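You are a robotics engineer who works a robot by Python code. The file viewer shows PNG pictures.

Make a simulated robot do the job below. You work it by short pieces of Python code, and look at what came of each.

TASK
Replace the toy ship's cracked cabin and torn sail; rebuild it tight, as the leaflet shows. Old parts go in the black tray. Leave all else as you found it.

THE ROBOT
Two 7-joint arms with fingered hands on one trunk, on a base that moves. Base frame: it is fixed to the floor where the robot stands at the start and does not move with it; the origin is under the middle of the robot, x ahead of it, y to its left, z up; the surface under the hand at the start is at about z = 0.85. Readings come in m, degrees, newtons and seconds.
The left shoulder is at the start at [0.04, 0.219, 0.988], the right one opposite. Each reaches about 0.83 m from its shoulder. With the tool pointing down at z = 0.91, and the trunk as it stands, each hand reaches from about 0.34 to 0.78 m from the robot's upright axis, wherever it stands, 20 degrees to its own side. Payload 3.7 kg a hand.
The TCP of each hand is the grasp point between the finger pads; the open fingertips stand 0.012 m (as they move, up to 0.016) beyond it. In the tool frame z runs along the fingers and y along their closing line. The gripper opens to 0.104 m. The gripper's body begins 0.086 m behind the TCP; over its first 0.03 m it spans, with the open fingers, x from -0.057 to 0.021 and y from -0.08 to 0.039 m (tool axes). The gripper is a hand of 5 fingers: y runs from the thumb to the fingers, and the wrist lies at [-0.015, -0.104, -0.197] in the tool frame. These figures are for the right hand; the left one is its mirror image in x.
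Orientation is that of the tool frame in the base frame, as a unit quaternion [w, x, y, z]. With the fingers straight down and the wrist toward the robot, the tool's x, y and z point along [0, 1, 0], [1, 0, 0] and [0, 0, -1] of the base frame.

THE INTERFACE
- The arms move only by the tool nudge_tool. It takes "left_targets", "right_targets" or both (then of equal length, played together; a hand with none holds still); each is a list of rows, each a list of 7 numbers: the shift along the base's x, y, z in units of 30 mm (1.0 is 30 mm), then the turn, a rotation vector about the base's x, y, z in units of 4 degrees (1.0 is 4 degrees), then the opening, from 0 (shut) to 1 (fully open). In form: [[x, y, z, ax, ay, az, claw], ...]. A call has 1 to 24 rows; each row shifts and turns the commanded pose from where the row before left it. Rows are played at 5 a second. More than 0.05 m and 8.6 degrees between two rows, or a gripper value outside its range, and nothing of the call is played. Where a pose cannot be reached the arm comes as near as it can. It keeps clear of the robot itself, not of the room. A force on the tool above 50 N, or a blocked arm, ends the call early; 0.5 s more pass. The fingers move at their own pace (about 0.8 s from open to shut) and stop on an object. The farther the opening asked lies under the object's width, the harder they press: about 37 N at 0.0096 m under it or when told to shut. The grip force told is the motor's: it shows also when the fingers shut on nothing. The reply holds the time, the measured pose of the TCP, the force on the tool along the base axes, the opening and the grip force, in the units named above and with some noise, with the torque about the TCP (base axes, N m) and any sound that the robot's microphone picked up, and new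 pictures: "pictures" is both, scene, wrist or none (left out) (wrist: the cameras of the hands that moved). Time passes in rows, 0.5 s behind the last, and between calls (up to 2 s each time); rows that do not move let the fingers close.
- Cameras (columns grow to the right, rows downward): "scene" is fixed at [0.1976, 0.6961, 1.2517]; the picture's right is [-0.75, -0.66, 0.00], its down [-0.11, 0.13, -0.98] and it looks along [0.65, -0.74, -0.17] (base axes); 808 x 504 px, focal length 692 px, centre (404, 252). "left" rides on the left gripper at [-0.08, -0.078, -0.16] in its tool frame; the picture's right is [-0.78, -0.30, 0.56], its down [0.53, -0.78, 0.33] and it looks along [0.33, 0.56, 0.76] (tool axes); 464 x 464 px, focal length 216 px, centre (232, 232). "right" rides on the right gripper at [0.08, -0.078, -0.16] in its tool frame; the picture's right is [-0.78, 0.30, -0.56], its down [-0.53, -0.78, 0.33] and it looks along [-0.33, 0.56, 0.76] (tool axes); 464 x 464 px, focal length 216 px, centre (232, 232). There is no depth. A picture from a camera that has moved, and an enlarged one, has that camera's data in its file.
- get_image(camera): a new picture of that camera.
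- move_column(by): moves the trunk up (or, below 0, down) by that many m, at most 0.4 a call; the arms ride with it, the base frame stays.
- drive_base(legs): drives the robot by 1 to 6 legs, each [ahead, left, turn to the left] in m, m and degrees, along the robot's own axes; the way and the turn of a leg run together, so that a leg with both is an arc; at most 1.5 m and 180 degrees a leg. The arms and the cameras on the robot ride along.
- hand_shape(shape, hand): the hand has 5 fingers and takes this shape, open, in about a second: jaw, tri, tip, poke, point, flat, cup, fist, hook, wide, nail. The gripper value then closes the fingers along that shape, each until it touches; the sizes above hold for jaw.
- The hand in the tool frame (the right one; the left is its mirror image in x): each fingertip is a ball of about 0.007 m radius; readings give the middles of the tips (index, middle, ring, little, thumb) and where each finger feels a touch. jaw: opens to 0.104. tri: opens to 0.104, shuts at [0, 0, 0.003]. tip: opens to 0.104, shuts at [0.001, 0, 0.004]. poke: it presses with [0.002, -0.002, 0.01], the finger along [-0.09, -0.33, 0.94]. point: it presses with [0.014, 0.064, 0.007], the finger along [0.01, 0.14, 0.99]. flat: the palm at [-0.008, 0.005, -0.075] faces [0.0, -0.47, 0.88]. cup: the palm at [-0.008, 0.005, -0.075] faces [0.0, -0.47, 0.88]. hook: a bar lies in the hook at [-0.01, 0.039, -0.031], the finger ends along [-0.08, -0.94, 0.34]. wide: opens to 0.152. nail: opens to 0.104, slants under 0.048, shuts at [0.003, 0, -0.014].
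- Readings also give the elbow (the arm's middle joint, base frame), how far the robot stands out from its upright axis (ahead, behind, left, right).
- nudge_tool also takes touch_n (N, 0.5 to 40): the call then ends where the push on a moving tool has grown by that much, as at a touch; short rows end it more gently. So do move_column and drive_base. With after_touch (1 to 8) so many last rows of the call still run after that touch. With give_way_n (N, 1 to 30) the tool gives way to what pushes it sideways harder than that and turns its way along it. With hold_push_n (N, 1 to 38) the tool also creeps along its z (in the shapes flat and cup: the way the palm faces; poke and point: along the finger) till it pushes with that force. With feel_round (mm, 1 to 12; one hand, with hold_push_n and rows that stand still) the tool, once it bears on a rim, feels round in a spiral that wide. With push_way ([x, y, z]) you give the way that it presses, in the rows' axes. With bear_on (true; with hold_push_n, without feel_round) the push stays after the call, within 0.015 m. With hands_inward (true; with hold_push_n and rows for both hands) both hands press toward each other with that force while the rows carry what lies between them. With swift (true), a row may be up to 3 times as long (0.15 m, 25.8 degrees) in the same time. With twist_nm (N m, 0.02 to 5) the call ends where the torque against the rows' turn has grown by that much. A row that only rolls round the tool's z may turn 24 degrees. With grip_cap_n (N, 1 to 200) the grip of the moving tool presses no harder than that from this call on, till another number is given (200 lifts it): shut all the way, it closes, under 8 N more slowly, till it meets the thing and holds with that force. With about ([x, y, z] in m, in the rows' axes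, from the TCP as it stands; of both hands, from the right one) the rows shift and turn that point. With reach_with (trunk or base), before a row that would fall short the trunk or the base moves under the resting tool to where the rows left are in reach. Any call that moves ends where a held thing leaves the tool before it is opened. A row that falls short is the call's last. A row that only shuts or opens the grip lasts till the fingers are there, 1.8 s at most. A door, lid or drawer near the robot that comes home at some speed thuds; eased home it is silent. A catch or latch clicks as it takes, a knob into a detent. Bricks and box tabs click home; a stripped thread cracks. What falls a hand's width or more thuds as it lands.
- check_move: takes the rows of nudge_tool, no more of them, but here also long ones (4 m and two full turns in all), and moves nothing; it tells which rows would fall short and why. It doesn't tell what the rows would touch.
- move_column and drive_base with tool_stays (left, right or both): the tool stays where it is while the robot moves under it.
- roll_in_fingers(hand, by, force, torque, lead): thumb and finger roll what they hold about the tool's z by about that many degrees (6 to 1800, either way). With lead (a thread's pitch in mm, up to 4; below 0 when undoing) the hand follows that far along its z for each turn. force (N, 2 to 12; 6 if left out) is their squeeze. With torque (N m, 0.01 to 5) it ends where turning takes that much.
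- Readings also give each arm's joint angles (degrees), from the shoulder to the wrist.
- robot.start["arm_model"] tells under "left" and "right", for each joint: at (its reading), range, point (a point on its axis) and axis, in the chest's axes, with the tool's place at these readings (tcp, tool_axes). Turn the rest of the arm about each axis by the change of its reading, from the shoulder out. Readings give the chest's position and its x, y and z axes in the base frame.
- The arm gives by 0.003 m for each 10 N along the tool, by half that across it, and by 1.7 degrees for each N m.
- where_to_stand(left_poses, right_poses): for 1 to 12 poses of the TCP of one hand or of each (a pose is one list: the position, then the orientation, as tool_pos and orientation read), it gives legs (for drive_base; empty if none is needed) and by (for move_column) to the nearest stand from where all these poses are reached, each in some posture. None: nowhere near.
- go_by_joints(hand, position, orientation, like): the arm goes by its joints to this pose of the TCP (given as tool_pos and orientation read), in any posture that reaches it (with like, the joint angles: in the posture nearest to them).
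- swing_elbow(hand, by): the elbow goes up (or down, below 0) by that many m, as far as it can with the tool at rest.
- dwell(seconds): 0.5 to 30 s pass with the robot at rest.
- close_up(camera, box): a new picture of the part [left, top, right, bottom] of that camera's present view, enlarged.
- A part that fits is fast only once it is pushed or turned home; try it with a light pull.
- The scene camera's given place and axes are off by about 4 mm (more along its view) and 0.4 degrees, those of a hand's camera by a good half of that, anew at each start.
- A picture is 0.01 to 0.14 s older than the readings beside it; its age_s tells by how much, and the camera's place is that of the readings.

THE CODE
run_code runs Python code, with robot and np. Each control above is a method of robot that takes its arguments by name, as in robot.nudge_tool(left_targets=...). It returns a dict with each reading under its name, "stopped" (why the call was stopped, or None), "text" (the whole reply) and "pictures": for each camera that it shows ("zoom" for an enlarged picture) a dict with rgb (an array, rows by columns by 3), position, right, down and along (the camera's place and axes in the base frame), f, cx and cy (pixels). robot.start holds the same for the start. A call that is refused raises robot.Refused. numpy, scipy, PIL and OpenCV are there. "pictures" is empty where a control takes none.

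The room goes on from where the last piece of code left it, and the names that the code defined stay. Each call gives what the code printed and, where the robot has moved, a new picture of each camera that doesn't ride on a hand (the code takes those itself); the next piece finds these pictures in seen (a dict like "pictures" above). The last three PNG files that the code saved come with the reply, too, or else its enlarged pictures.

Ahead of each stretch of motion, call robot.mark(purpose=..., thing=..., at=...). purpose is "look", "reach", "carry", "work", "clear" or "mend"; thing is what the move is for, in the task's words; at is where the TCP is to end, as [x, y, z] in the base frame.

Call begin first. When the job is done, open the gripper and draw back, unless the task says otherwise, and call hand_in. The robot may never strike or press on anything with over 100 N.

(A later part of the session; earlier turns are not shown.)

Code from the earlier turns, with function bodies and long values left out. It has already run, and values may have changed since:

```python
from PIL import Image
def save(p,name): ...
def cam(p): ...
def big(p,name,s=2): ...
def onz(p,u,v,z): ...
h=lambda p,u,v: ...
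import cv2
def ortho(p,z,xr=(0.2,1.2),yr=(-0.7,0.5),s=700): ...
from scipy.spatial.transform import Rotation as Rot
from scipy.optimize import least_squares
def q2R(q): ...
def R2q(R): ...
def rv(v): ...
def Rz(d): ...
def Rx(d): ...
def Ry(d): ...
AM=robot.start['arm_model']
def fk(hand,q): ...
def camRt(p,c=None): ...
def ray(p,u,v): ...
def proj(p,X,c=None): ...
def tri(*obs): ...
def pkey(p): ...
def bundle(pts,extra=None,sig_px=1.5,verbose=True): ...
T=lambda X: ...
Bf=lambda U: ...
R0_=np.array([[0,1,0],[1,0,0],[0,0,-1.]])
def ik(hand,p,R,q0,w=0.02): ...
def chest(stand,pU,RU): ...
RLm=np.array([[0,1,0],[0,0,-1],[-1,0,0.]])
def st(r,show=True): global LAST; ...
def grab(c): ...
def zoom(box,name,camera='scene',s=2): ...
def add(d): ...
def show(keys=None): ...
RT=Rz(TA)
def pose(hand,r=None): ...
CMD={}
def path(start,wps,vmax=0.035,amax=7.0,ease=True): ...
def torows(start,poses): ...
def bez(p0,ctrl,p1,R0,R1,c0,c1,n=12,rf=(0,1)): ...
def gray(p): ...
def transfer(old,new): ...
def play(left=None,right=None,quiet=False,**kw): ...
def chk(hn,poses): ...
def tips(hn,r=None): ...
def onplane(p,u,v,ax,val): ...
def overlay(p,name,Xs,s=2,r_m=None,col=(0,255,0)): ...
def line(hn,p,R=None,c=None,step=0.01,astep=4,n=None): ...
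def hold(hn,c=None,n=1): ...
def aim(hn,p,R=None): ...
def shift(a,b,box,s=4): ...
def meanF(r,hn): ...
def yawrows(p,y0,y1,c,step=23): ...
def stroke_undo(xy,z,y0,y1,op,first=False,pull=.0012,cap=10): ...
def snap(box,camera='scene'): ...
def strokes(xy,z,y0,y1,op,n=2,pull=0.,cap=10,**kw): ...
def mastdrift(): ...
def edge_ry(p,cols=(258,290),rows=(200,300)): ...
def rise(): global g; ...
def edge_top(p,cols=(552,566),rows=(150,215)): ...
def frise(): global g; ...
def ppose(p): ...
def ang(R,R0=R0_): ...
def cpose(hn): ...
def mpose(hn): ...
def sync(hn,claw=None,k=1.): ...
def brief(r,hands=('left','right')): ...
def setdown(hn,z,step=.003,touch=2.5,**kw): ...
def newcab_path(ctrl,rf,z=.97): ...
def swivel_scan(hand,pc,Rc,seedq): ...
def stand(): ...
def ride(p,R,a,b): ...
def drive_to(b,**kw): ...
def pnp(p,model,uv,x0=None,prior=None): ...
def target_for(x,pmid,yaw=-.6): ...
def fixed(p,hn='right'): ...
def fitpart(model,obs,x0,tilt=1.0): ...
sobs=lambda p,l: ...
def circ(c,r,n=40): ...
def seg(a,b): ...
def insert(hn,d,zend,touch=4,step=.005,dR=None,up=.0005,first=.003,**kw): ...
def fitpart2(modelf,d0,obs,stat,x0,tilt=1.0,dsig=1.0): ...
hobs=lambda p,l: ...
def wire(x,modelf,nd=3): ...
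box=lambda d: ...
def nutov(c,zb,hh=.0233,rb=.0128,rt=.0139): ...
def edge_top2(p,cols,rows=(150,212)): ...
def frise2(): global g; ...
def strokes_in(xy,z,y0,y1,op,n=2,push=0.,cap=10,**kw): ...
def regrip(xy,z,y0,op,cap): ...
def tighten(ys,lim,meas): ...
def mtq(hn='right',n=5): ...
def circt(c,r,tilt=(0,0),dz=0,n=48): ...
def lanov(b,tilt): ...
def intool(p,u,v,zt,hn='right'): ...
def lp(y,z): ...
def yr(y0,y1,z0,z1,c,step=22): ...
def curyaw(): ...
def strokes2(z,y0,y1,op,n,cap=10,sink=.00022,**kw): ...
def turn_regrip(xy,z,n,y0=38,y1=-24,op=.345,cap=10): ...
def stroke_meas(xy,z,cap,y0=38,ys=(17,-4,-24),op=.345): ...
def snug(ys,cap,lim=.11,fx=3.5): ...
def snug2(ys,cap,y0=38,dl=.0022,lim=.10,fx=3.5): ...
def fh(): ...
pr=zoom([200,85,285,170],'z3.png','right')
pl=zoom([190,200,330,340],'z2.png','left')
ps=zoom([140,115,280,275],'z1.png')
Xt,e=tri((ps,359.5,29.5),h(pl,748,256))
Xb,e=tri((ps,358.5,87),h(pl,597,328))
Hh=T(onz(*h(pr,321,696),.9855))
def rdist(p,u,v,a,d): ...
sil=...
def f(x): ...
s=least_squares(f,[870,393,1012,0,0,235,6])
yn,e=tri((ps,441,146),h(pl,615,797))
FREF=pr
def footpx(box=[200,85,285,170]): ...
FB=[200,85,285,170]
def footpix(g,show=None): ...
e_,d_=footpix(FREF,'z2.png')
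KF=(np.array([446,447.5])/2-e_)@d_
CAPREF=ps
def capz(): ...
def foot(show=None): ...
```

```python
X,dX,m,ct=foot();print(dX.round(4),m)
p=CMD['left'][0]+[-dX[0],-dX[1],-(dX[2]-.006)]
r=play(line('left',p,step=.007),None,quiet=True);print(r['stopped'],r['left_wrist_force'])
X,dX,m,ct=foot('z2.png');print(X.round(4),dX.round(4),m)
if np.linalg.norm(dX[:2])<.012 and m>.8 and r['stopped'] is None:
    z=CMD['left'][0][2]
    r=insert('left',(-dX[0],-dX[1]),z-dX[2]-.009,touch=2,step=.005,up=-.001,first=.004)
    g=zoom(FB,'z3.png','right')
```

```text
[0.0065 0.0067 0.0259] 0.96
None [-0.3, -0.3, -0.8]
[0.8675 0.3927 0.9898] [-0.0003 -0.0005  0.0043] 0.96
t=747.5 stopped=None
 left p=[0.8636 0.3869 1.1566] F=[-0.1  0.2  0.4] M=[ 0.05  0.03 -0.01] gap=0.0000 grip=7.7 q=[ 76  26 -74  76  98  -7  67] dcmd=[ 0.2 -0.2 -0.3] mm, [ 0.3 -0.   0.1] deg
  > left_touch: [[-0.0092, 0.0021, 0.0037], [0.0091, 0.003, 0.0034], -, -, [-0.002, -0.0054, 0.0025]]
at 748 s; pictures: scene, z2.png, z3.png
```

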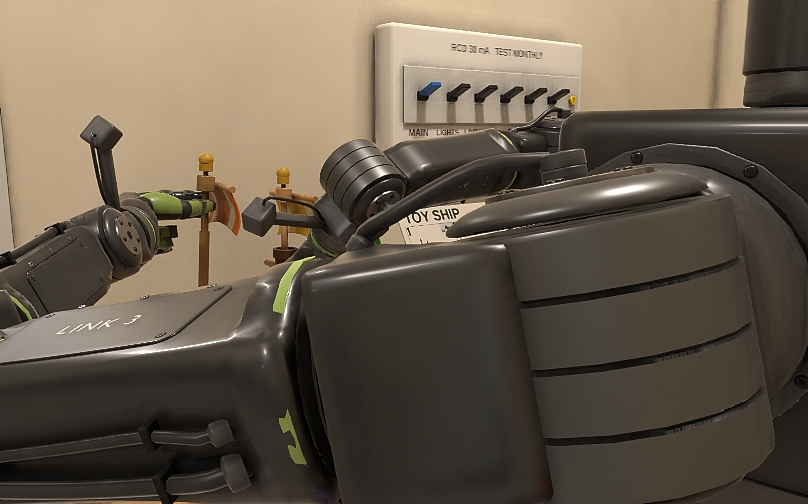

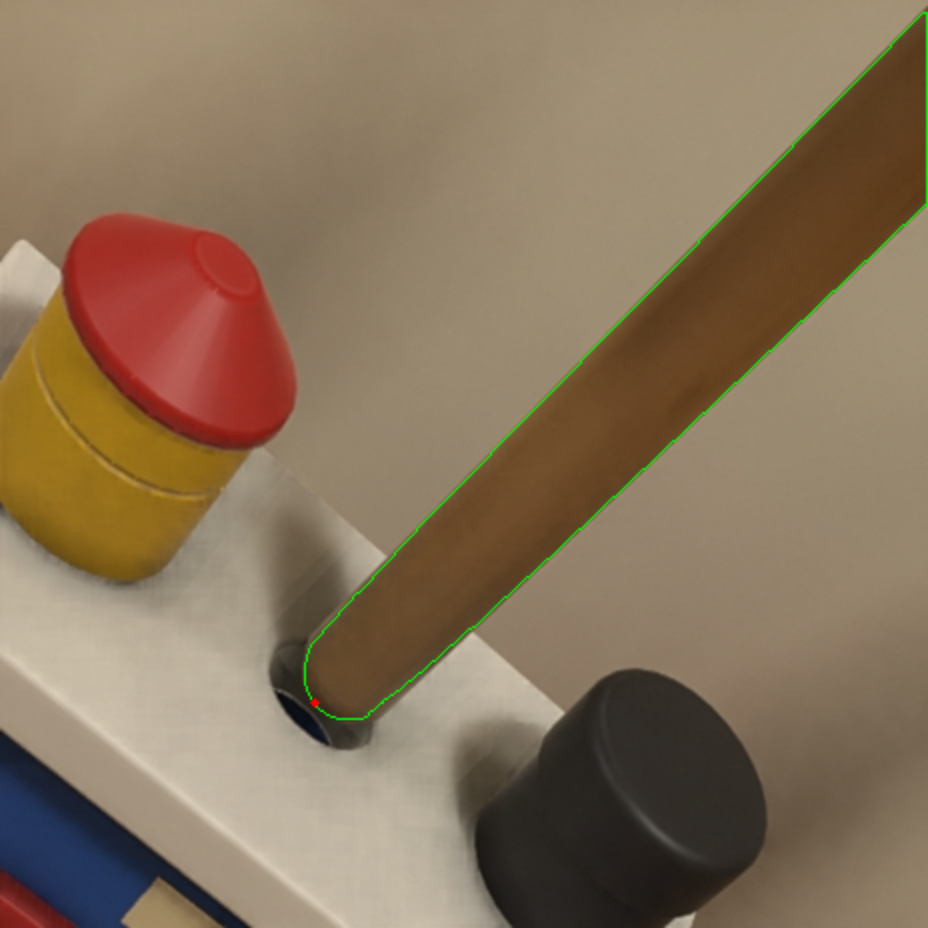

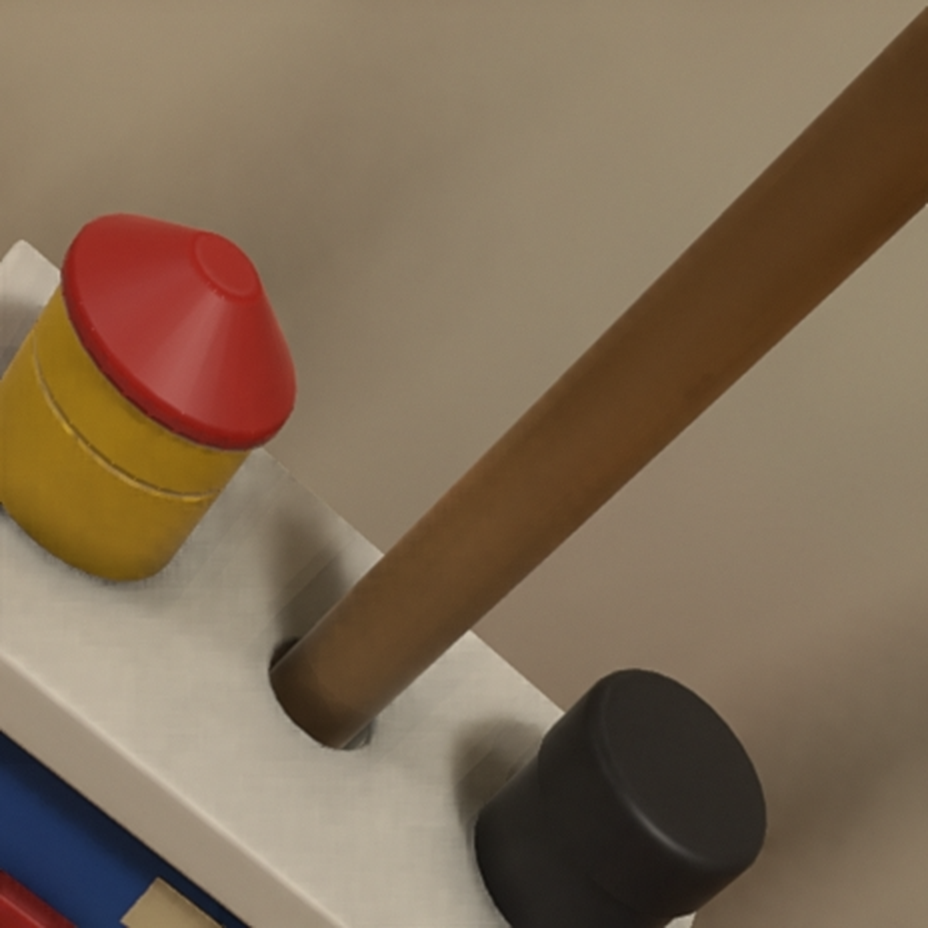

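```python
c=CMD['left'];RM2=Rz(18)@RLm
w=line('left',[.8665,.3915,1.153],R=Rz(16)@RLm,step=.006)
def seq(a,b,Ra,Rb,n): 
    dr=Rot.from_matrix(Rb@Ra.T).as_rotvec();return [(np.array(a)+(np.array(b)-np.array(a))*k/n,rv(dr*k/n)@Ra,0.) for k in range(1,n+1)]
w+=seq(w[-1][0],[.8695,.3965,1.14],Rz(16)@RLm,RM2,3)+seq([.8695,.3965,1.14],[.8697,.3968,1.066],RM2,RM2,15)
r=play(w,None,touch_n=3)
g=zoom([150,0,420,270],'z3.png','right');ps=zoom([100,150,330,420],'z1.png')
```

```text
t=752.3 stopped=stopped in row 20 (left hand): the force on the tool changed by as much as was asked; the 
 left p=[0.8678 0.3959 1.0707] F=[0.7 0.1 0.8] M=[-0.01  0.01  0.01] gap=0.0000 grip=8.2 q=[ 77  26 -92  72  83  11  88] dcmd=[-1.9 -0.9  4.7] mm, [ 0.4 -0.  -0. ] deg
  > left_touch: [[-0.008, 0.0022, 0.0044], [0.0078, 0.0024, 0.0032], -, -, [-0.0006, -0.0061, 0.0032]]
at 752 s; pictures: scene, z3.png, z1.png
```

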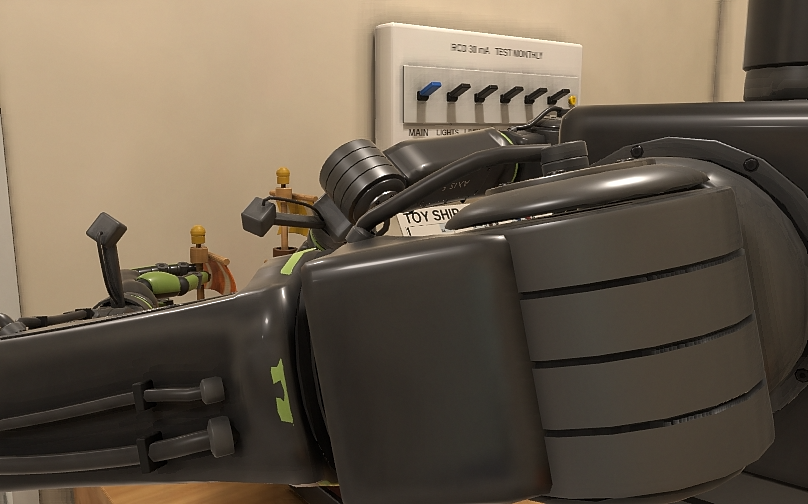

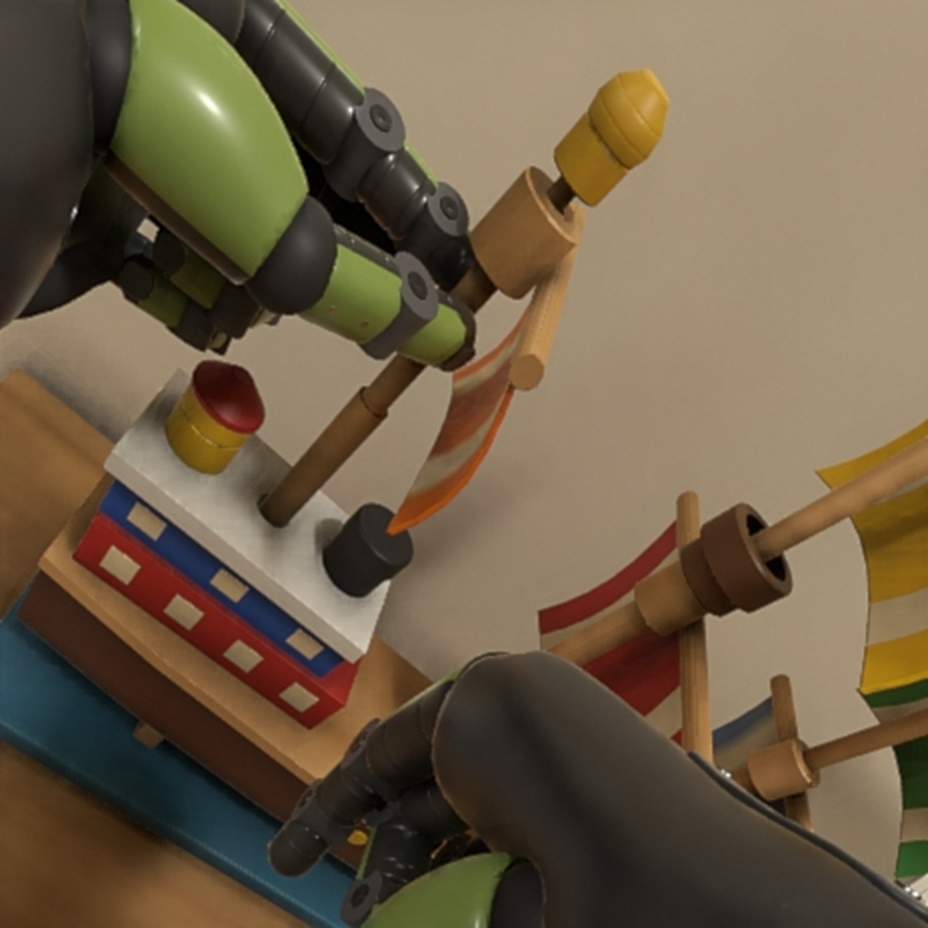

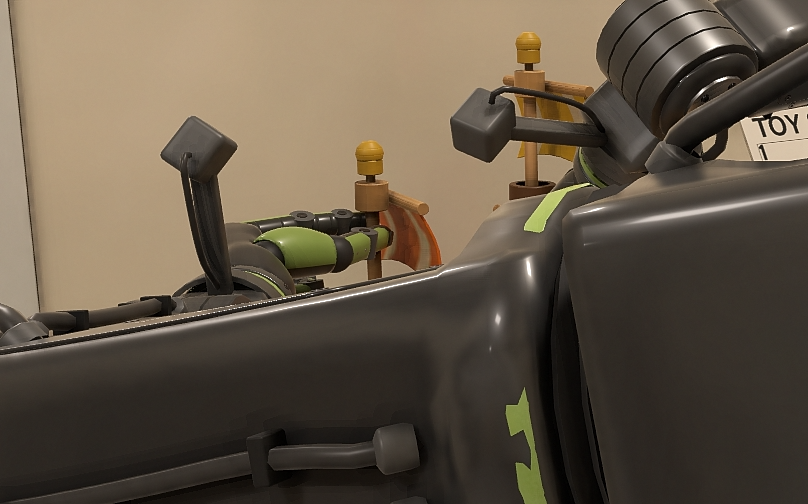

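```python
ps=zoom([170,215,250,295],'z1.png')
s0=robot.start['pictures']['scene'];s0['cam']='scene'
im=np.asarray(s0['rgb']).astype(np.uint8)[215:295,140:268];Image.fromarray(cv2.resize(im,None,fx=6.3,fy=6.3,interpolation=cv2.INTER_LANCZOS4)).save('z2.png')
pl=zoom([190,200,330,340],'z3.png','left')
print(CMD['left'][0])
```

```text
[0.8678 0.3959 1.0707]
at 752 s; pictures: z1.png, z2.png, z3.png
```

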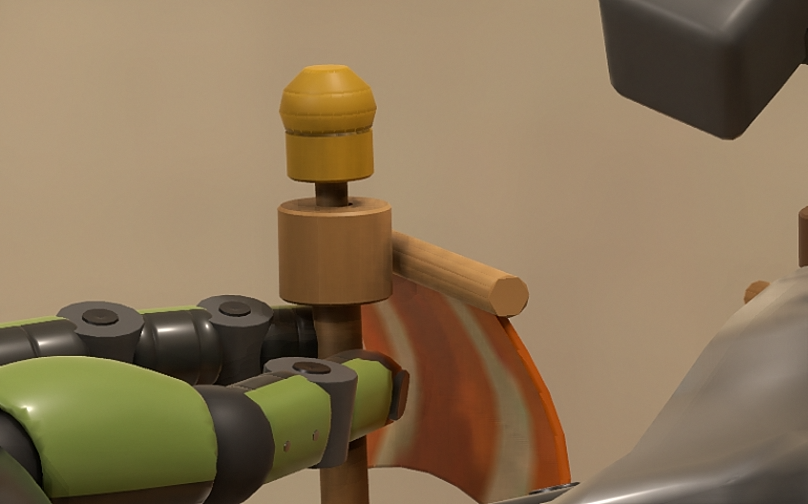

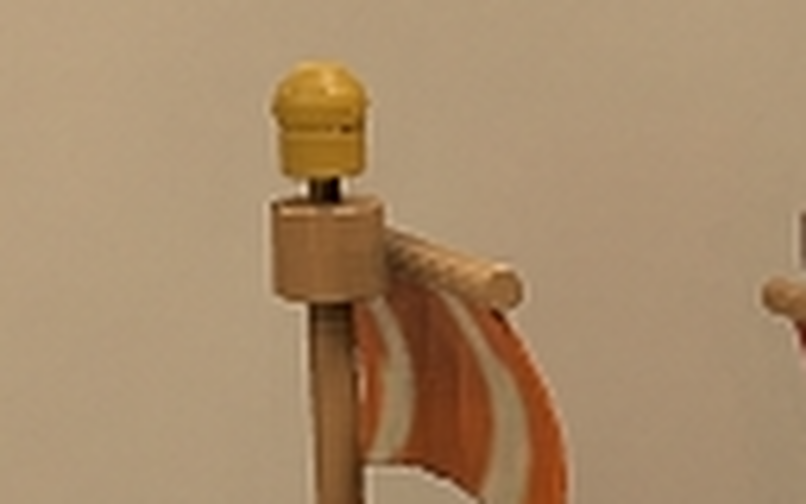

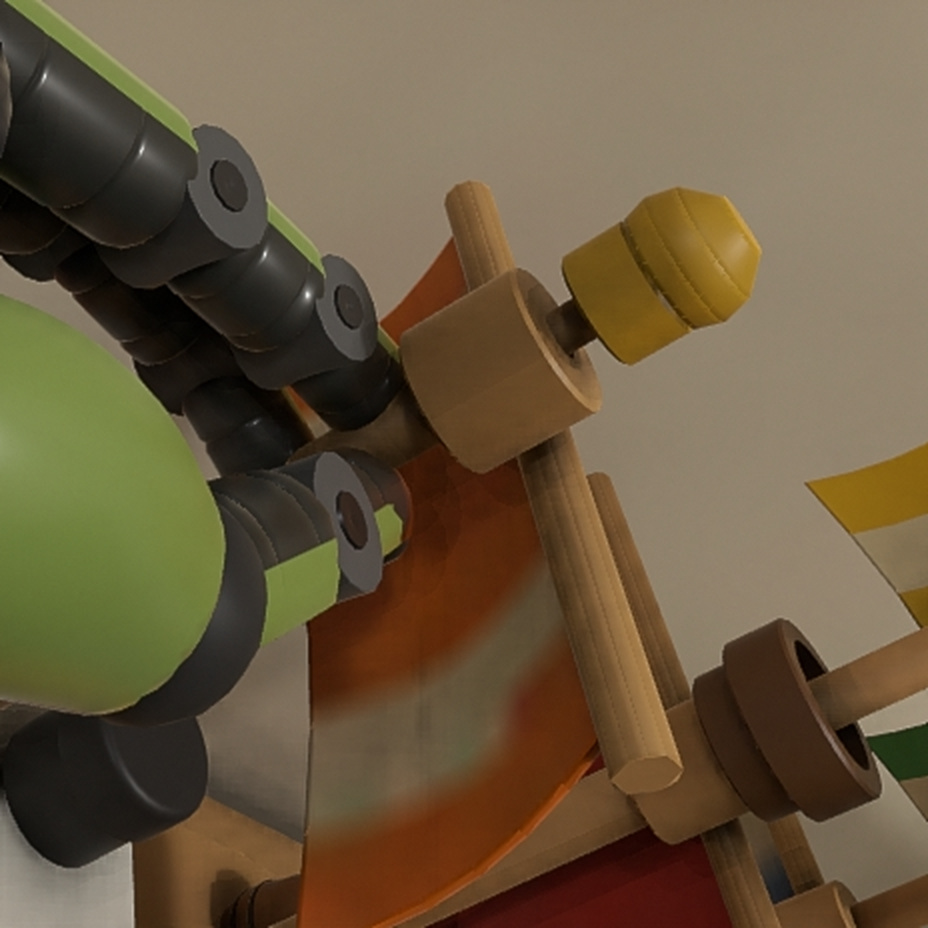

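```python
print(AM['right']['range'],AM['left']['range'])
def best(hand,S,p,R,seeds):
    pc,Rc=chest(S,p,R);lo,hi=np.array(AM[hand]['range']).T;mid=(lo+hi)/2;b=None
    for q0 in seeds:
        def f(q):
            pp,RR,_=fk(hand,q);m=np.minimum(q-lo,hi-q)
            return np.concatenate([(pp-pc)*1000,np.degrees(Rot.from_matrix(RR@Rc.T).as_rotvec())*3,.05*np.maximum(0,30-m)])
        s=least_squares(f,np.clip(q0,lo+1,hi-1),bounds=(lo,hi),max_nfev=40)
        e=np.linalg.norm(s.fun[:6]);m=float(np.min(np.minimum(s.x-lo,hi-s.x)))
        sc=m if e<1 else -e
        if b is None or sc>b[0]: b=(sc,s.x)
    return b
SR=[np.array([97,15,-95,70,-110,70,-110.])];SL=[np.array([97,15,-95,70,110,70,110.]),np.array([77,26,-92,72,83,11,88.])]
FM=np.array([.867,.175])
KP={'cap':('right',[*FM,1.18],Rx(20)@R0_),'park':('right',[.74,.09,.868],Rx(20)@R0_),'b_lo':('right',[*FM,1.048],Rx(28)@R0_),'b_hi':('right',[*FM,1.18],Rx(28)@R0_),
 'trayA':('right',[.63,.25,.87],Rx(-22)@R0_),'trayB':('right',[.63,.19,.885],Rx(70)@R0_),'peg':('right',[.593,-.267,.93],Rx(28)@R0_),'g_lo':('left',[*FM,1.125],R0_),'g_hi':('left',[*FM,1.18],R0_)}
import time;t0=time.time()
for S in [(.21,.1,0,1.2),(.21,.05,0,1.2),(.21,.0,0,1.2),(.21,.05,-10,1.2),(.21,0.,10,1.2),(.21,-.05,10,1.2),(.18,0.,0,1.22)]:
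    print(S,{k:(round(b[0]),int(b[1][3])) for k,(hn,p,R) in KP.items() for b in [best(hn,S,p,R,SR if hn=='right' else SL[:1])]})
print(time.time()-t0)
```

```text
[[-66.0, 170.0], [-23.0, 147.0], [-147.0, 147.0], [2.0, 144.0], [-164.0, 164.0], [-115.0, 115.0], [-172.0, 172.0]] [[-66.0, 170.0], [-23.0, 147.0], [-147.0, 147.0], [2.0, 144.0], [-164.0, 164.0], [-115.0, 115.0], [-172.0, 172.0]]
(0.21, 0.1, 0, 1.2) {'cap': (23, 45), 'park': (22, 96), 'b_lo': (32, 60), 'b_hi': (28, 51), 'trayA': (0, 67), 'trayB': (26, 105), 'peg': (5, 114), 'g_lo': (39, 61), 'g_hi': (36, 55)}
(0.21, 0.05, 0, 1.2) {'cap': (12, 30), 'park': (24, 92), 'b_lo': (23, 51), 'b_hi': (19, 40), 'trayA': (-27, 66), 'trayB': (17, 101), 'peg': (22, 122), 'g_lo': (43, 65), 'g_hi': (35, 59)}
(0.21, 0.0, 0, 1.2) {'cap': (-8, 14), 'park': (27, 85), 'b_lo': (12, 38), 'b_hi': (4, 20), 'trayA': (-58, 67), 'trayB': (10, 95), 'peg': (16, 128), 'g_lo': (-60, 46), 'g_hi': (-49, 2)}
(0.21, 0.05, -10, 1.2) {'cap': (-19, 23), 'park': (28, 81), 'b_lo': (2, 25), 'b_hi': (-9, 19), 'trayA': (-58, 74), 'trayB': (20, 94), 'peg': (27, 115), 'g_lo': (41, 78), 'g_hi': (41, 73)}
(0.21, 0.0, 10, 1.2) {'cap': (21, 40), 'park': (22, 95), 'b_lo': (31, 58), 'b_hi': (27, 49), 'trayA': (-26, 59), 'trayB': (8, 102), 'peg': (11, 133), 'g_lo': (30, 51), 'g_hi': (29, 43)}
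(0.21, -0.05, 10, 1.2) {'cap': (-2, 9), 'park': (26, 88), 'b_lo': (20, 44), 'b_hi': (15, 32), 'trayA': (-56, 59), 'trayB': (2, 95), 'peg': (5, 138), 'g_lo': (-31, 2), 'g_hi': (-24, 2)}
(0.18, 0.0, 0, 1.22) {'cap': (-21, 12), 'park': (29, 75), 'b_lo': (-3, 10), 'b_hi': (-12, 9), 'trayA': (-60, 61), 'trayB': (15, 86), 'peg': (23, 121), 'g_lo': (30, 57), 'g_hi': (-38, 2)}
7.132693767547607
at 752 s; pictures: none, as the robot has not moved
```

```python
S=(.21,.075,0,1.2)
for nm,p,R in [('tray-5',[.63,.25,.872],Rx(-5)@R0_),('tray-10',[.63,.25,.872],Rx(-10)@R0_),('b45lo',[*FM,1.05],Rx(45)@R0_),('b45hi',[*FM,1.18],Rx(45)@R0_),('peg20',[.593,-.267,.93],Rx(20)@R0_),('peg28',[.593,-.267,.93],Rx(28)@R0_),('peg40',[.593,-.267,.93],Rx(40)@R0_),('cap28',[*FM,1.18],Rx(28)@R0_)]:
    b=best('right',S,p,R,SR);print(nm,round(b[0]),b[1].round())
cl=CMD['left'];cl[1]=RM2;cr=CMD['right']
bz=-RM2[:,2]
wl=[(cl[0]+.002*bz,RM2,.2),(cl[0]+.004*bz,RM2,.22)]
wl+=path(wl[-1],[(cl[0]+.035*bz+[0,0,.002],RM2,.22),(cl[0]+.075*bz+[0,0,.008],RM2,.25),([.77,.57,1.11],Rz(10)@Rx(-60)@R0_,.3),([.645,.66,1.12],Rz(-8)@R0_,.4)],vmax=.03,amax=7.2)
print(np.abs(Rx(-90)@R0_-RLm).max())
wr=path(tuple(cr),[([.655,.335,1.10],Rz(12)@Rx(28)@R0_,.30)],vmax=.014,amax=3)
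print(len(wl),len(wr));chk('left',wl);chk('right',wr)
```

```text
tray-5 6 [  77.  -17. -103.   77. -136.   89.  -81.]
tray-10 3 [  77.  -20. -103.   73. -135.   91.  -85.]
b45lo 35 [  85.   12.  -86.   63. -106.   36. -108.]
b45hi 33 [  98.   10.  -82.   58.  -95.   47. -113.]
peg20 21 [  77.   96.  -97.  123. -105.   31. -142.]
peg28 14 [  97.   98. -117.  118.  -87.   29. -158.]
peg40 -5 [ 130.  105. -147.  113.  -71.   34. -172.]
cap28 24 [ 106.    1.  -90.   47.  -91.   58. -121.]
2.220446049250313e-16
21 12
left 21 rows: left hand would fall short: row 14, 15, 16, 17, 18, 19, 20 (row 14: joint 3, 7 at its end (1 is at the shoulder); short by 0.014 m and 6.0 degrees; another posture of the arm reaches the last pose; with reach_with the robot looks for a place from which the rows are in reach)
left fingertips at the last pose, as now bent (base frame): [[0.751, 0.528, 1.115], [0.757, 0.544, 1.116], [0.754, 0.563, 1.186], [0.756, 0.575, 1.191], [0.741, 0.54, 1.116]]
right 12 rows: every row is in reach
at 752 s; pictures: scene
```

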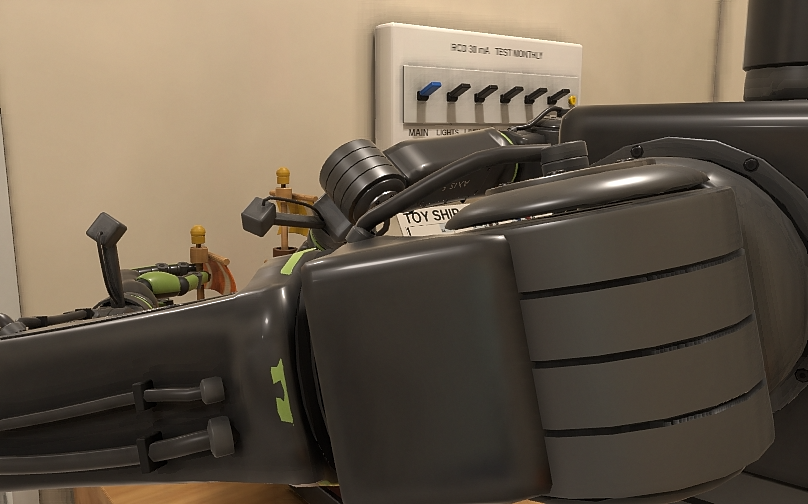

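```python
S0=(.2093,.2985,12.2,1.185)
for yaw in (-8,12,30):
  for z in (1.05,1.12):
    for ln in (0,-25):
        b=best('left',S0,[.66,.64,z],Rz(yaw)@Rx(ln)@R0_,SL);print(yaw,z,ln,round(b[0]),b[1].round())
for p,R in [([*FM,1.125],R0_),([*FM,1.18],R0_),([.72,.33,1.15],R0_),([.72,.33,1.15],Rz(-15)@R0_)]:
    b=best('left',S,p,R,SL);print(p,round(b[0]),b[1].round())
```

```text
-8 1.05 0 36 [ 107.   61. -100.  108.   81.  -60.   31.]
-8 1.05 -25 46 [ 103.   65. -101.   96.  112.  -50.   13.]
-8 1.12 0 39 [ 122.   58. -108.  104.   93.  -62.   27.]
-8 1.12 -25 40 [ 117.   63. -107.   93.  119.  -56.   14.]
12 1.05 0 32 [106.  58. -99. 112.  69. -70.  58.]
12 1.05 -25 36 [100.  69. -96. 108.  86. -50.  51.]
12 1.12 0 37 [ 123.   55. -108.  107.   82.  -71.   54.]
12 1.12 -25 39 [ 117.   66. -104.  105.   96.  -55.   49.]
30 1.05 0 32 [ 108.   53. -101.  112.   65.  -81.   79.]
30 1.05 -25 28 [ 107.   67. -103.  116.   67.  -56.   84.]
30 1.12 0 36 [ 125.   49. -111.  108.   78.  -79.   75.]
30 1.12 -25 31 [ 118.   65. -104.  113.   78.  -62.   79.]
[np.float64(0.867), np.float64(0.175), 1.125] 42 [107.  19. -97.  64.  79. -70.  48.]
[np.float64(0.867), np.float64(0.175), 1.18] 40 [112.  17. -96.  58.  83. -74.  43.]
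[0.72, 0.33, 1.15] 38 [ 126.   56. -108.  106.   84.  -72.   51.]
[0.72, 0.33, 1.15] 39 [ 125.   59. -108.  103.   92.  -66.   31.]
at 752 s; pictures: none, as the robot has not moved
```

```python
w0=[(cl[0]+.002*bz,RM2,.2),(cl[0]+.004*bz,RM2,.22)]
def Lr(y,l): return Rz(y)@Rx(l)@R0_
C={}
C['a']=[(cl[0]+.035*bz+[0,0,.002],Lr(18,-88),.22),(cl[0]+.07*bz+[0,0,.02],Lr(18,-72),.25),([.79,.52,1.13],Lr(18,-40),.3),([.65,.64,1.13],Lr(5,0),.4)]
C['b']=[(cl[0]+.035*bz+[0,0,.002],Lr(18,-88),.22),(cl[0]+.07*bz+[0,0,.02],Lr(22,-75),.25),([.77,.56,1.12],Lr(28,-50),.3),([.65,.64,1.13],Lr(12,0),.4)]
C['c']=[(cl[0]+.035*bz+[0,0,.002],Lr(18,-88),.22),(cl[0]+.06*bz+[0,0,.04],Lr(14,-78),.25),([.80,.49,1.17],Lr(8,-45),.3),([.65,.64,1.14],Lr(0,0),.4)]
C['d']=[(cl[0]+.035*bz+[0,0,.002],Lr(18,-88),.22),(cl[0]+.07*bz+[0,0,.01],Lr(24,-88),.25),([.74,.60,1.08],Lr(28,-80),.3),([.65,.64,1.12],Lr(10,0),.4)]
WL={}
for k,v in C.items():
    WL[k]=w0+path(w0[-1],v,vmax=.03,amax=7.2);print(k);chk('left',WL[k])
```

```text
a
left 19 rows: left hand would fall short: row 10, 11, 12, 13, 14, 15, 16, 17, 18, 19 (row 10: joint 3, 7 at its end (1 is at the shoulder); short by 0.008 m and 3.0 degrees; another posture of the arm reaches the last pose; with reach_with the robot looks for a place from which the rows are in reach)
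left fingertips at the last pose, as now bent (base frame): [[0.755, 0.508, 1.125], [0.758, 0.525, 1.127], [0.75, 0.542, 1.196], [0.75, 0.554, 1.201], [0.743, 0.517, 1.127]]
b
left 20 rows: every row is in reach
c
left 19 rows: left hand would fall short: row 10, 11, 12, 13, 14, 15, 16, 17, 18 (row 10: joint 3, 7 at its end (1 is at the shoulder); short by 0.008 m and 3.0 degrees; another posture of the arm reaches the last pose; with reach_with the robot looks for a place from which the rows are in reach)
left fingertips at the last pose, as now bent (base frame): [[0.755, 0.508, 1.136], [0.759, 0.524, 1.137], [0.753, 0.542, 1.206], [0.753, 0.554, 1.211], [0.743, 0.518, 1.137]]
d
left 25 rows: every row is in reach
at 752 s; pictures: scene
```

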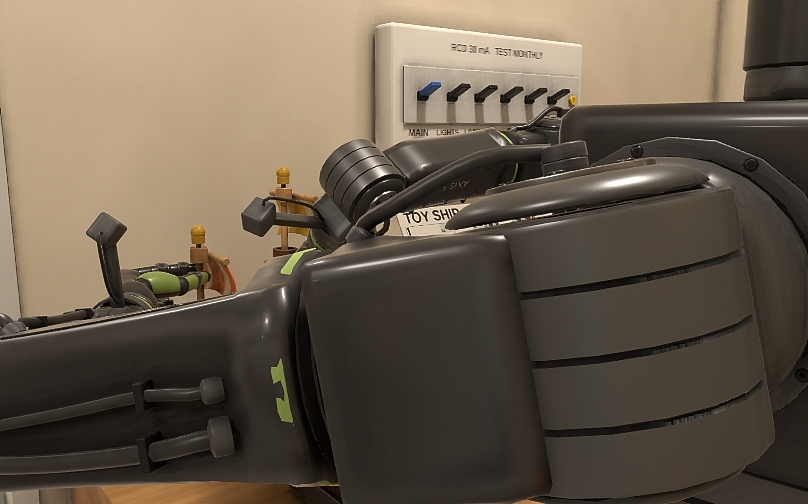

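```python
v=[(cl[0]+.035*bz+[0,0,.002],Lr(18,-89),.22),(cl[0]+.07*bz+[0,0,.015],Lr(24,-80),.25),([.76,.575,1.11],Lr(31,-55),.3),([.645,.65,1.13],Lr(12,0),.4)]
wl=w0+path(w0[-1],v,vmax=.03,amax=7.2)
if chk('left',wl):
    wr2=[tuple(cr)]*5+wr;wr2+=[wr2[-1]]*(len(wl)-len(wr2))
    robot.mark(purpose='clear',thing='rear mast',at=[float(x) for x in Bf(wl[-1][0])])
    r=play(wl,wr2)
    ps=zoom([110,150,430,480],'z1.png')
```

```text
left 21 rows: every row is in reach
t=755.8 stopped=None
 left p=[0.7749 0.5568 1.1036] F=[0.4 0.2 0.8] M=[ 0.04 -0.    0.01] gap=0.0302 grip=0.2 q=[ 131   41 -147  102  162    9   28] dcmd=[129.9 -93.2 -26.4] mm, [-55.5 -20.8  15.5] deg
 right p=[0.6848 0.3401 1.0524] F=[ 0.5  0.3 -0.3] M=[0.01 0.   0.03] gap=0.0337 grip=0.1 q=[  98   38  -87  120 -117   80  -85] dcmd=[ 29.8   5.1 -47.6] mm, [-13.5  -1.3  -5.8] deg
  > left hand out of reach, approached as far as the arm can: row 11 (row 11: joint 3, 5 at its end (1 is at the shoulder); short by 0.026 m and 5.0 degrees)
at 756 s; pictures: scene, z1.png
```

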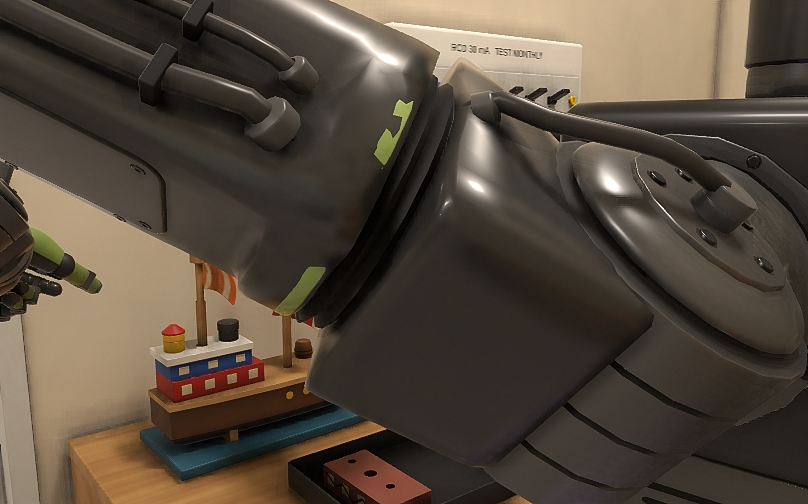

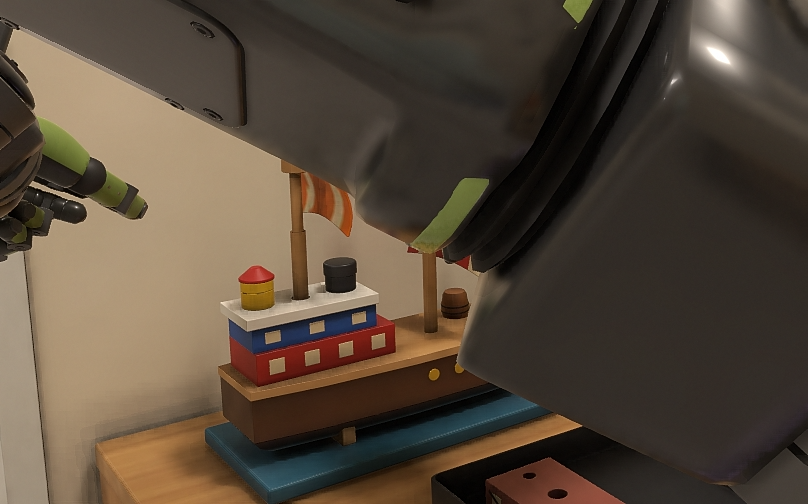

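```python
sync('left',claw=.3);sync('right',claw=.32)
print(CMD['left'][0],CMD['right'][0],LAST['chest position'] if 'chest position' in LAST else None)
cz=LAST['chest position'][2];S0=(*stand(),cz)
q0=np.array(LAST['left_joint angles']);tgt=np.array([.645,.65,1.13]);Rt=Lr(12,0)
b=best('left',S0,tgt,Rt,SL);q1=b[1];print(q0,q1.round(),b[0])
def w_of(hand,q,S):
    p,R,pts_=fk(hand,q);Q=Rz(S[2]);o=np.array([S[0],S[1],S[3]]);return Q@p+o,Q@R,(Q@pts_.T).T+o
for t in np.linspace(0,1,7):
    p,R,J=w_of('left',q0+(q1-q0)*t,S0);print(p.round(3),R[:,2].round(2),'elbow',J[3].round(2),'wrist',J[5].round(2))
w=path(tuple(CMD['left']),[(tgt,Rt,.4)],vmax=.03,amax=7.2);chk('left',w)
print(robot.go_by_joints.__doc__)
```

```text
[0.7749 0.5568 1.1036] [0.6848 0.3401 1.0524] [0.2641, 0.2585, 1.1856]
[ 130.6   40.6 -147.4  102.3  162.1    8.8   28.4] [ 126.   57. -109.  109.   83.  -72.   53.] 34.89876326163646
[0.769 0.554 1.107] [ 0.42 -0.75 -0.51] elbow [0.35 0.76 1.34] wrist [0.59 0.66 1.19]
[0.732 0.512 1.109] [ 0.2  -0.79 -0.58] elbow [0.35 0.77 1.33] wrist [0.59 0.65 1.21]
[0.696 0.497 1.105] [ 0.03 -0.73 -0.68] elbow [0.34 0.77 1.32] wrist [0.58 0.64 1.23]
[0.668 0.508 1.099] [-0.07 -0.6  -0.8 ] elbow [0.33 0.78 1.31] wrist [0.58 0.64 1.26]
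[0.653 0.54  1.097] [-0.1  -0.41 -0.9 ] elbow [0.32 0.79 1.31] wrist [0.57 0.64 1.28]
[0.648 0.59  1.106] [-0.06 -0.21 -0.98] elbow [0.31 0.8  1.3 ] wrist [0.56 0.64 1.3 ]
[0.645 0.65  1.13 ] [-0. -0. -1.] elbow [0.3  0.8  1.29] wrist [0.54 0.64 1.33]
left 11 rows: left hand would fall short: row 1, 2, 3, 4, 5, 6, 7, 8 (row 1: joint 3, 5 at its end (1 is at the shoulder); short by 0.006 m and 2.0 degrees; another posture of the arm reaches the last pose; with reach_with the robot looks for a place from which the rows are in reach)
left fingertips at the last pose, as now bent (base frame): [[0.773, 0.52, 1.126], [0.772, 0.537, 1.126], [0.742, 0.553, 1.186], [0.741, 0.565, 1.192], [0.727, 0.527, 1.127]]
None
at 756 s; pictures: scene
```

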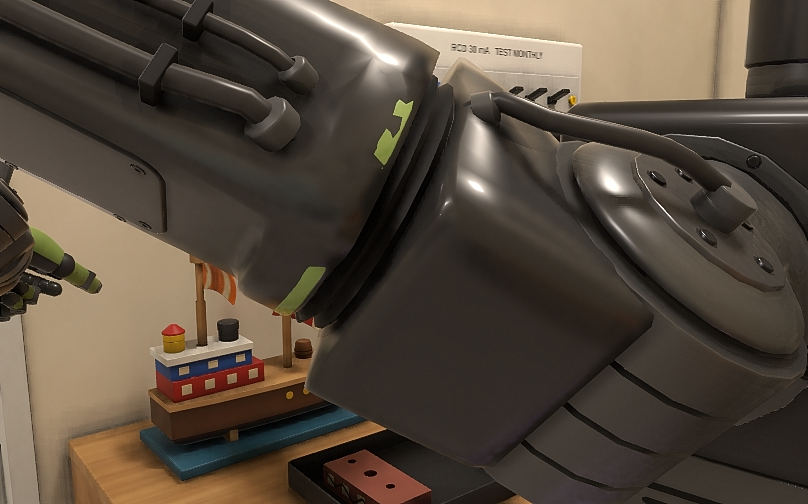

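```python
def quat(R):
    x,y,z,w_=Rot.from_matrix(RT@R).as_quat();return [float(w_),float(x),float(y),float(z)]
robot.mark(purpose='reach',thing='green sail',at=[float(x) for x in Bf(tgt)])
r=st(robot.go_by_joints(hand='left',position=[float(x) for x in Bf(tgt)],orientation=quat(Rt),like=[float(x) for x in q1]),False)
CMD['left']=[tgt,Rt,.3];brief(r)
if r['stopped'] is None:
    r=st(robot.hand_shape(shape='tip',hand='left'),False);CMD['left'][2]=1.
    a=stand();print(ride(*CMD['left'][:2],a,[.21,.075,0])[0],ride(*CMD['right'][:2],a,[.21,.075,0])[0])
    robot.mark(purpose='reach',thing='fore mast cap',at=[float(x) for x in Bf([*FM,1.15])])
    r=drive_to([.208,.075,0])
    sync('left');sync('right');brief(r)
    pl=grab('left');pr=grab('right');big(pl,'z2.png',2);big(pr,'z3.png',2)
```

```text
t=758.4 stopped=None
 left p=[0.6445 0.6509 1.1304] F=[ 0.7 -0.2  0.5] M=[-0.01 -0.02 -0.01] gap=0.0303 grip=0.1 q=[ 124   58 -105  110   83  -74   52] dcmd=[-0.5  0.9  0.4] mm, [-0.1  0.1 -0. ] deg
 right p=[0.6857 0.3409 1.0512] F=[-0.8 -0.2 -0.5] M=[0.   0.03 0.  ] gap=0.0337 grip=0.0 q=[  98   38  -87  119 -117   80  -85] dcmd=[ 0.9  0.8 -1.2] mm, [ 0.  0. -0.] deg
[0.71   0.3265 1.13  ] [0.6834 0.0152 1.0524]
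leg [-0.0252 -0.2225  0.    ] -12.2 now [0.2075 0.0725 0.    ] None
t=761.5 stopped=None
 left p=[0.7074 0.325  1.1309] F=[ 0.4  0.4 -0.6] M=[-0.    0.01  0.01] gap=0.1038 grip=0.1 q=[ 124   58 -105  110   83  -74   52] dcmd=[0. 0. 0.] mm, [-0. -0. -0.] deg
 right p=[0.6816 0.0126 1.051 ] F=[ 0.6 -0.4  0.2] M=[-0.02 -0.    0.  ] gap=0.0337 grip=0.0 q=[  98   38  -87  119 -117   80  -85] dcmd=[ 0. -0.  0.] mm, [-0. -0.  0.] deg
at 762 s; pictures: scene, z2.png, z3.png
```

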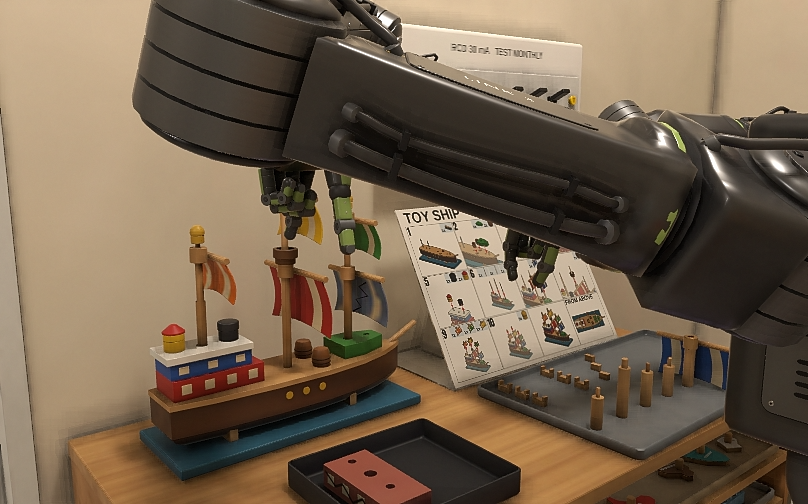

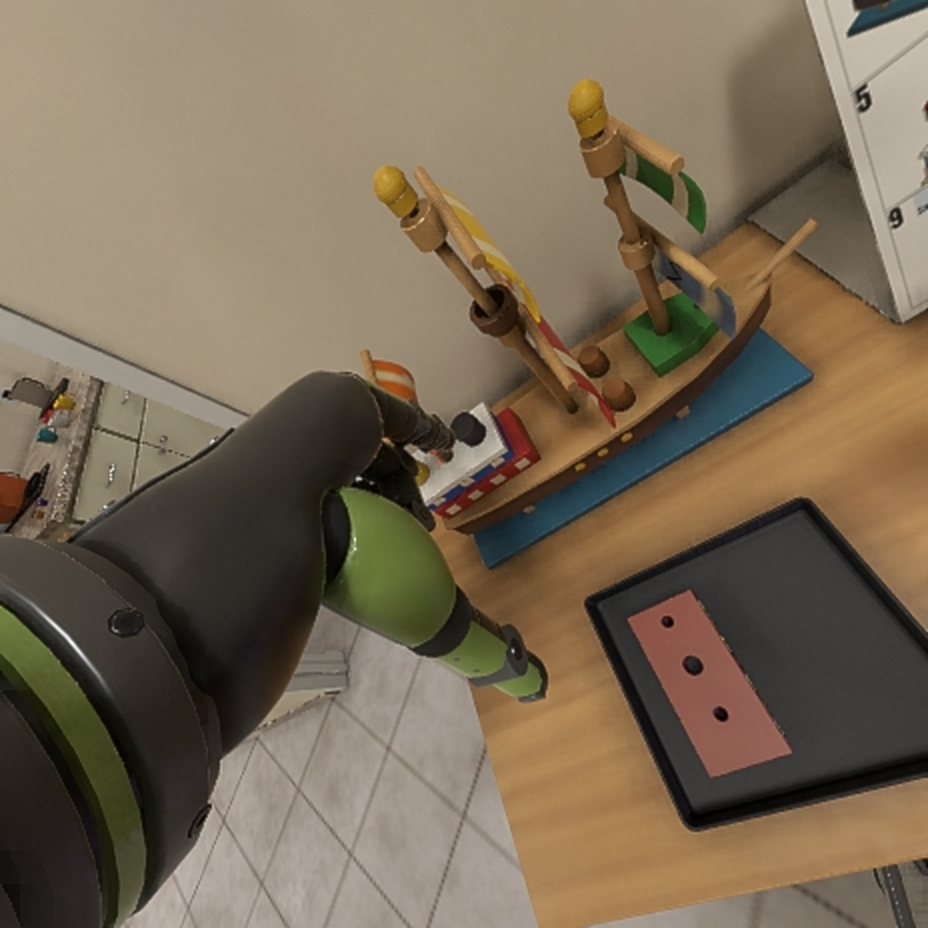

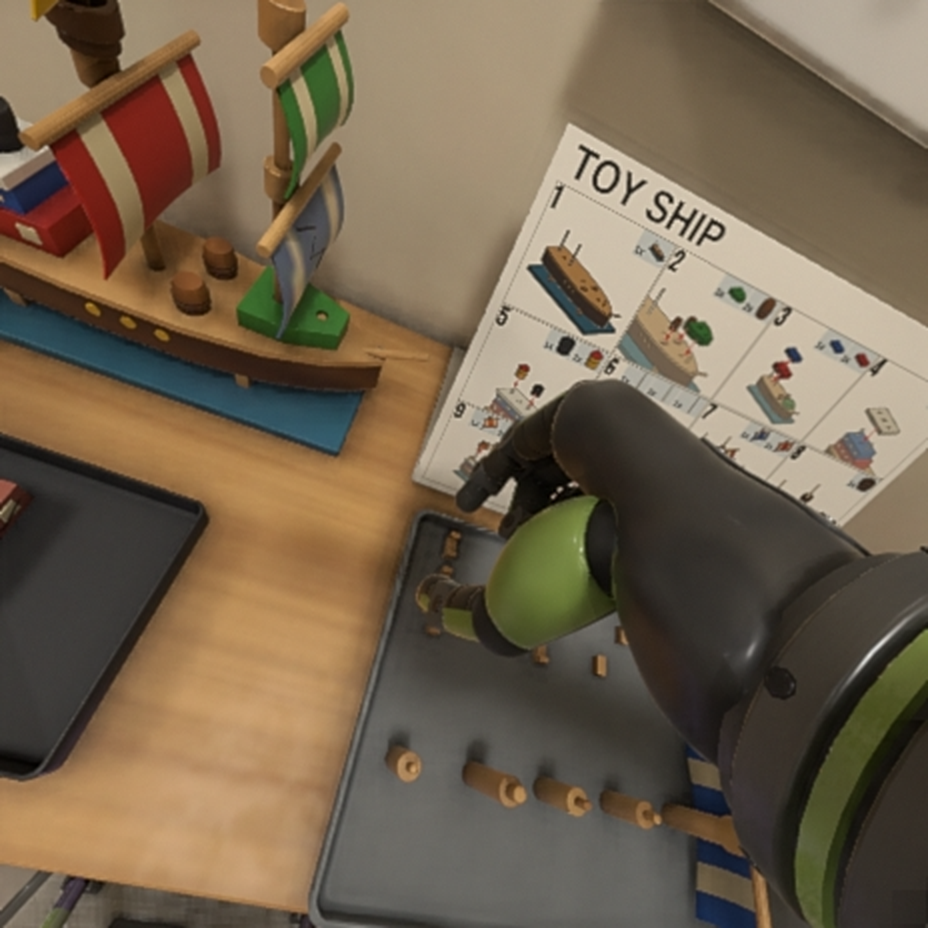

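```python
pS=zoom([405,255,625,395],'z1.png')
plA=zoom([265,25,385,145],'z2.png','left')
prA=zoom([90,0,220,130],'z3.png','right')
```

```text
at 762 s; pictures: z1.png, z2.png, z3.png
```

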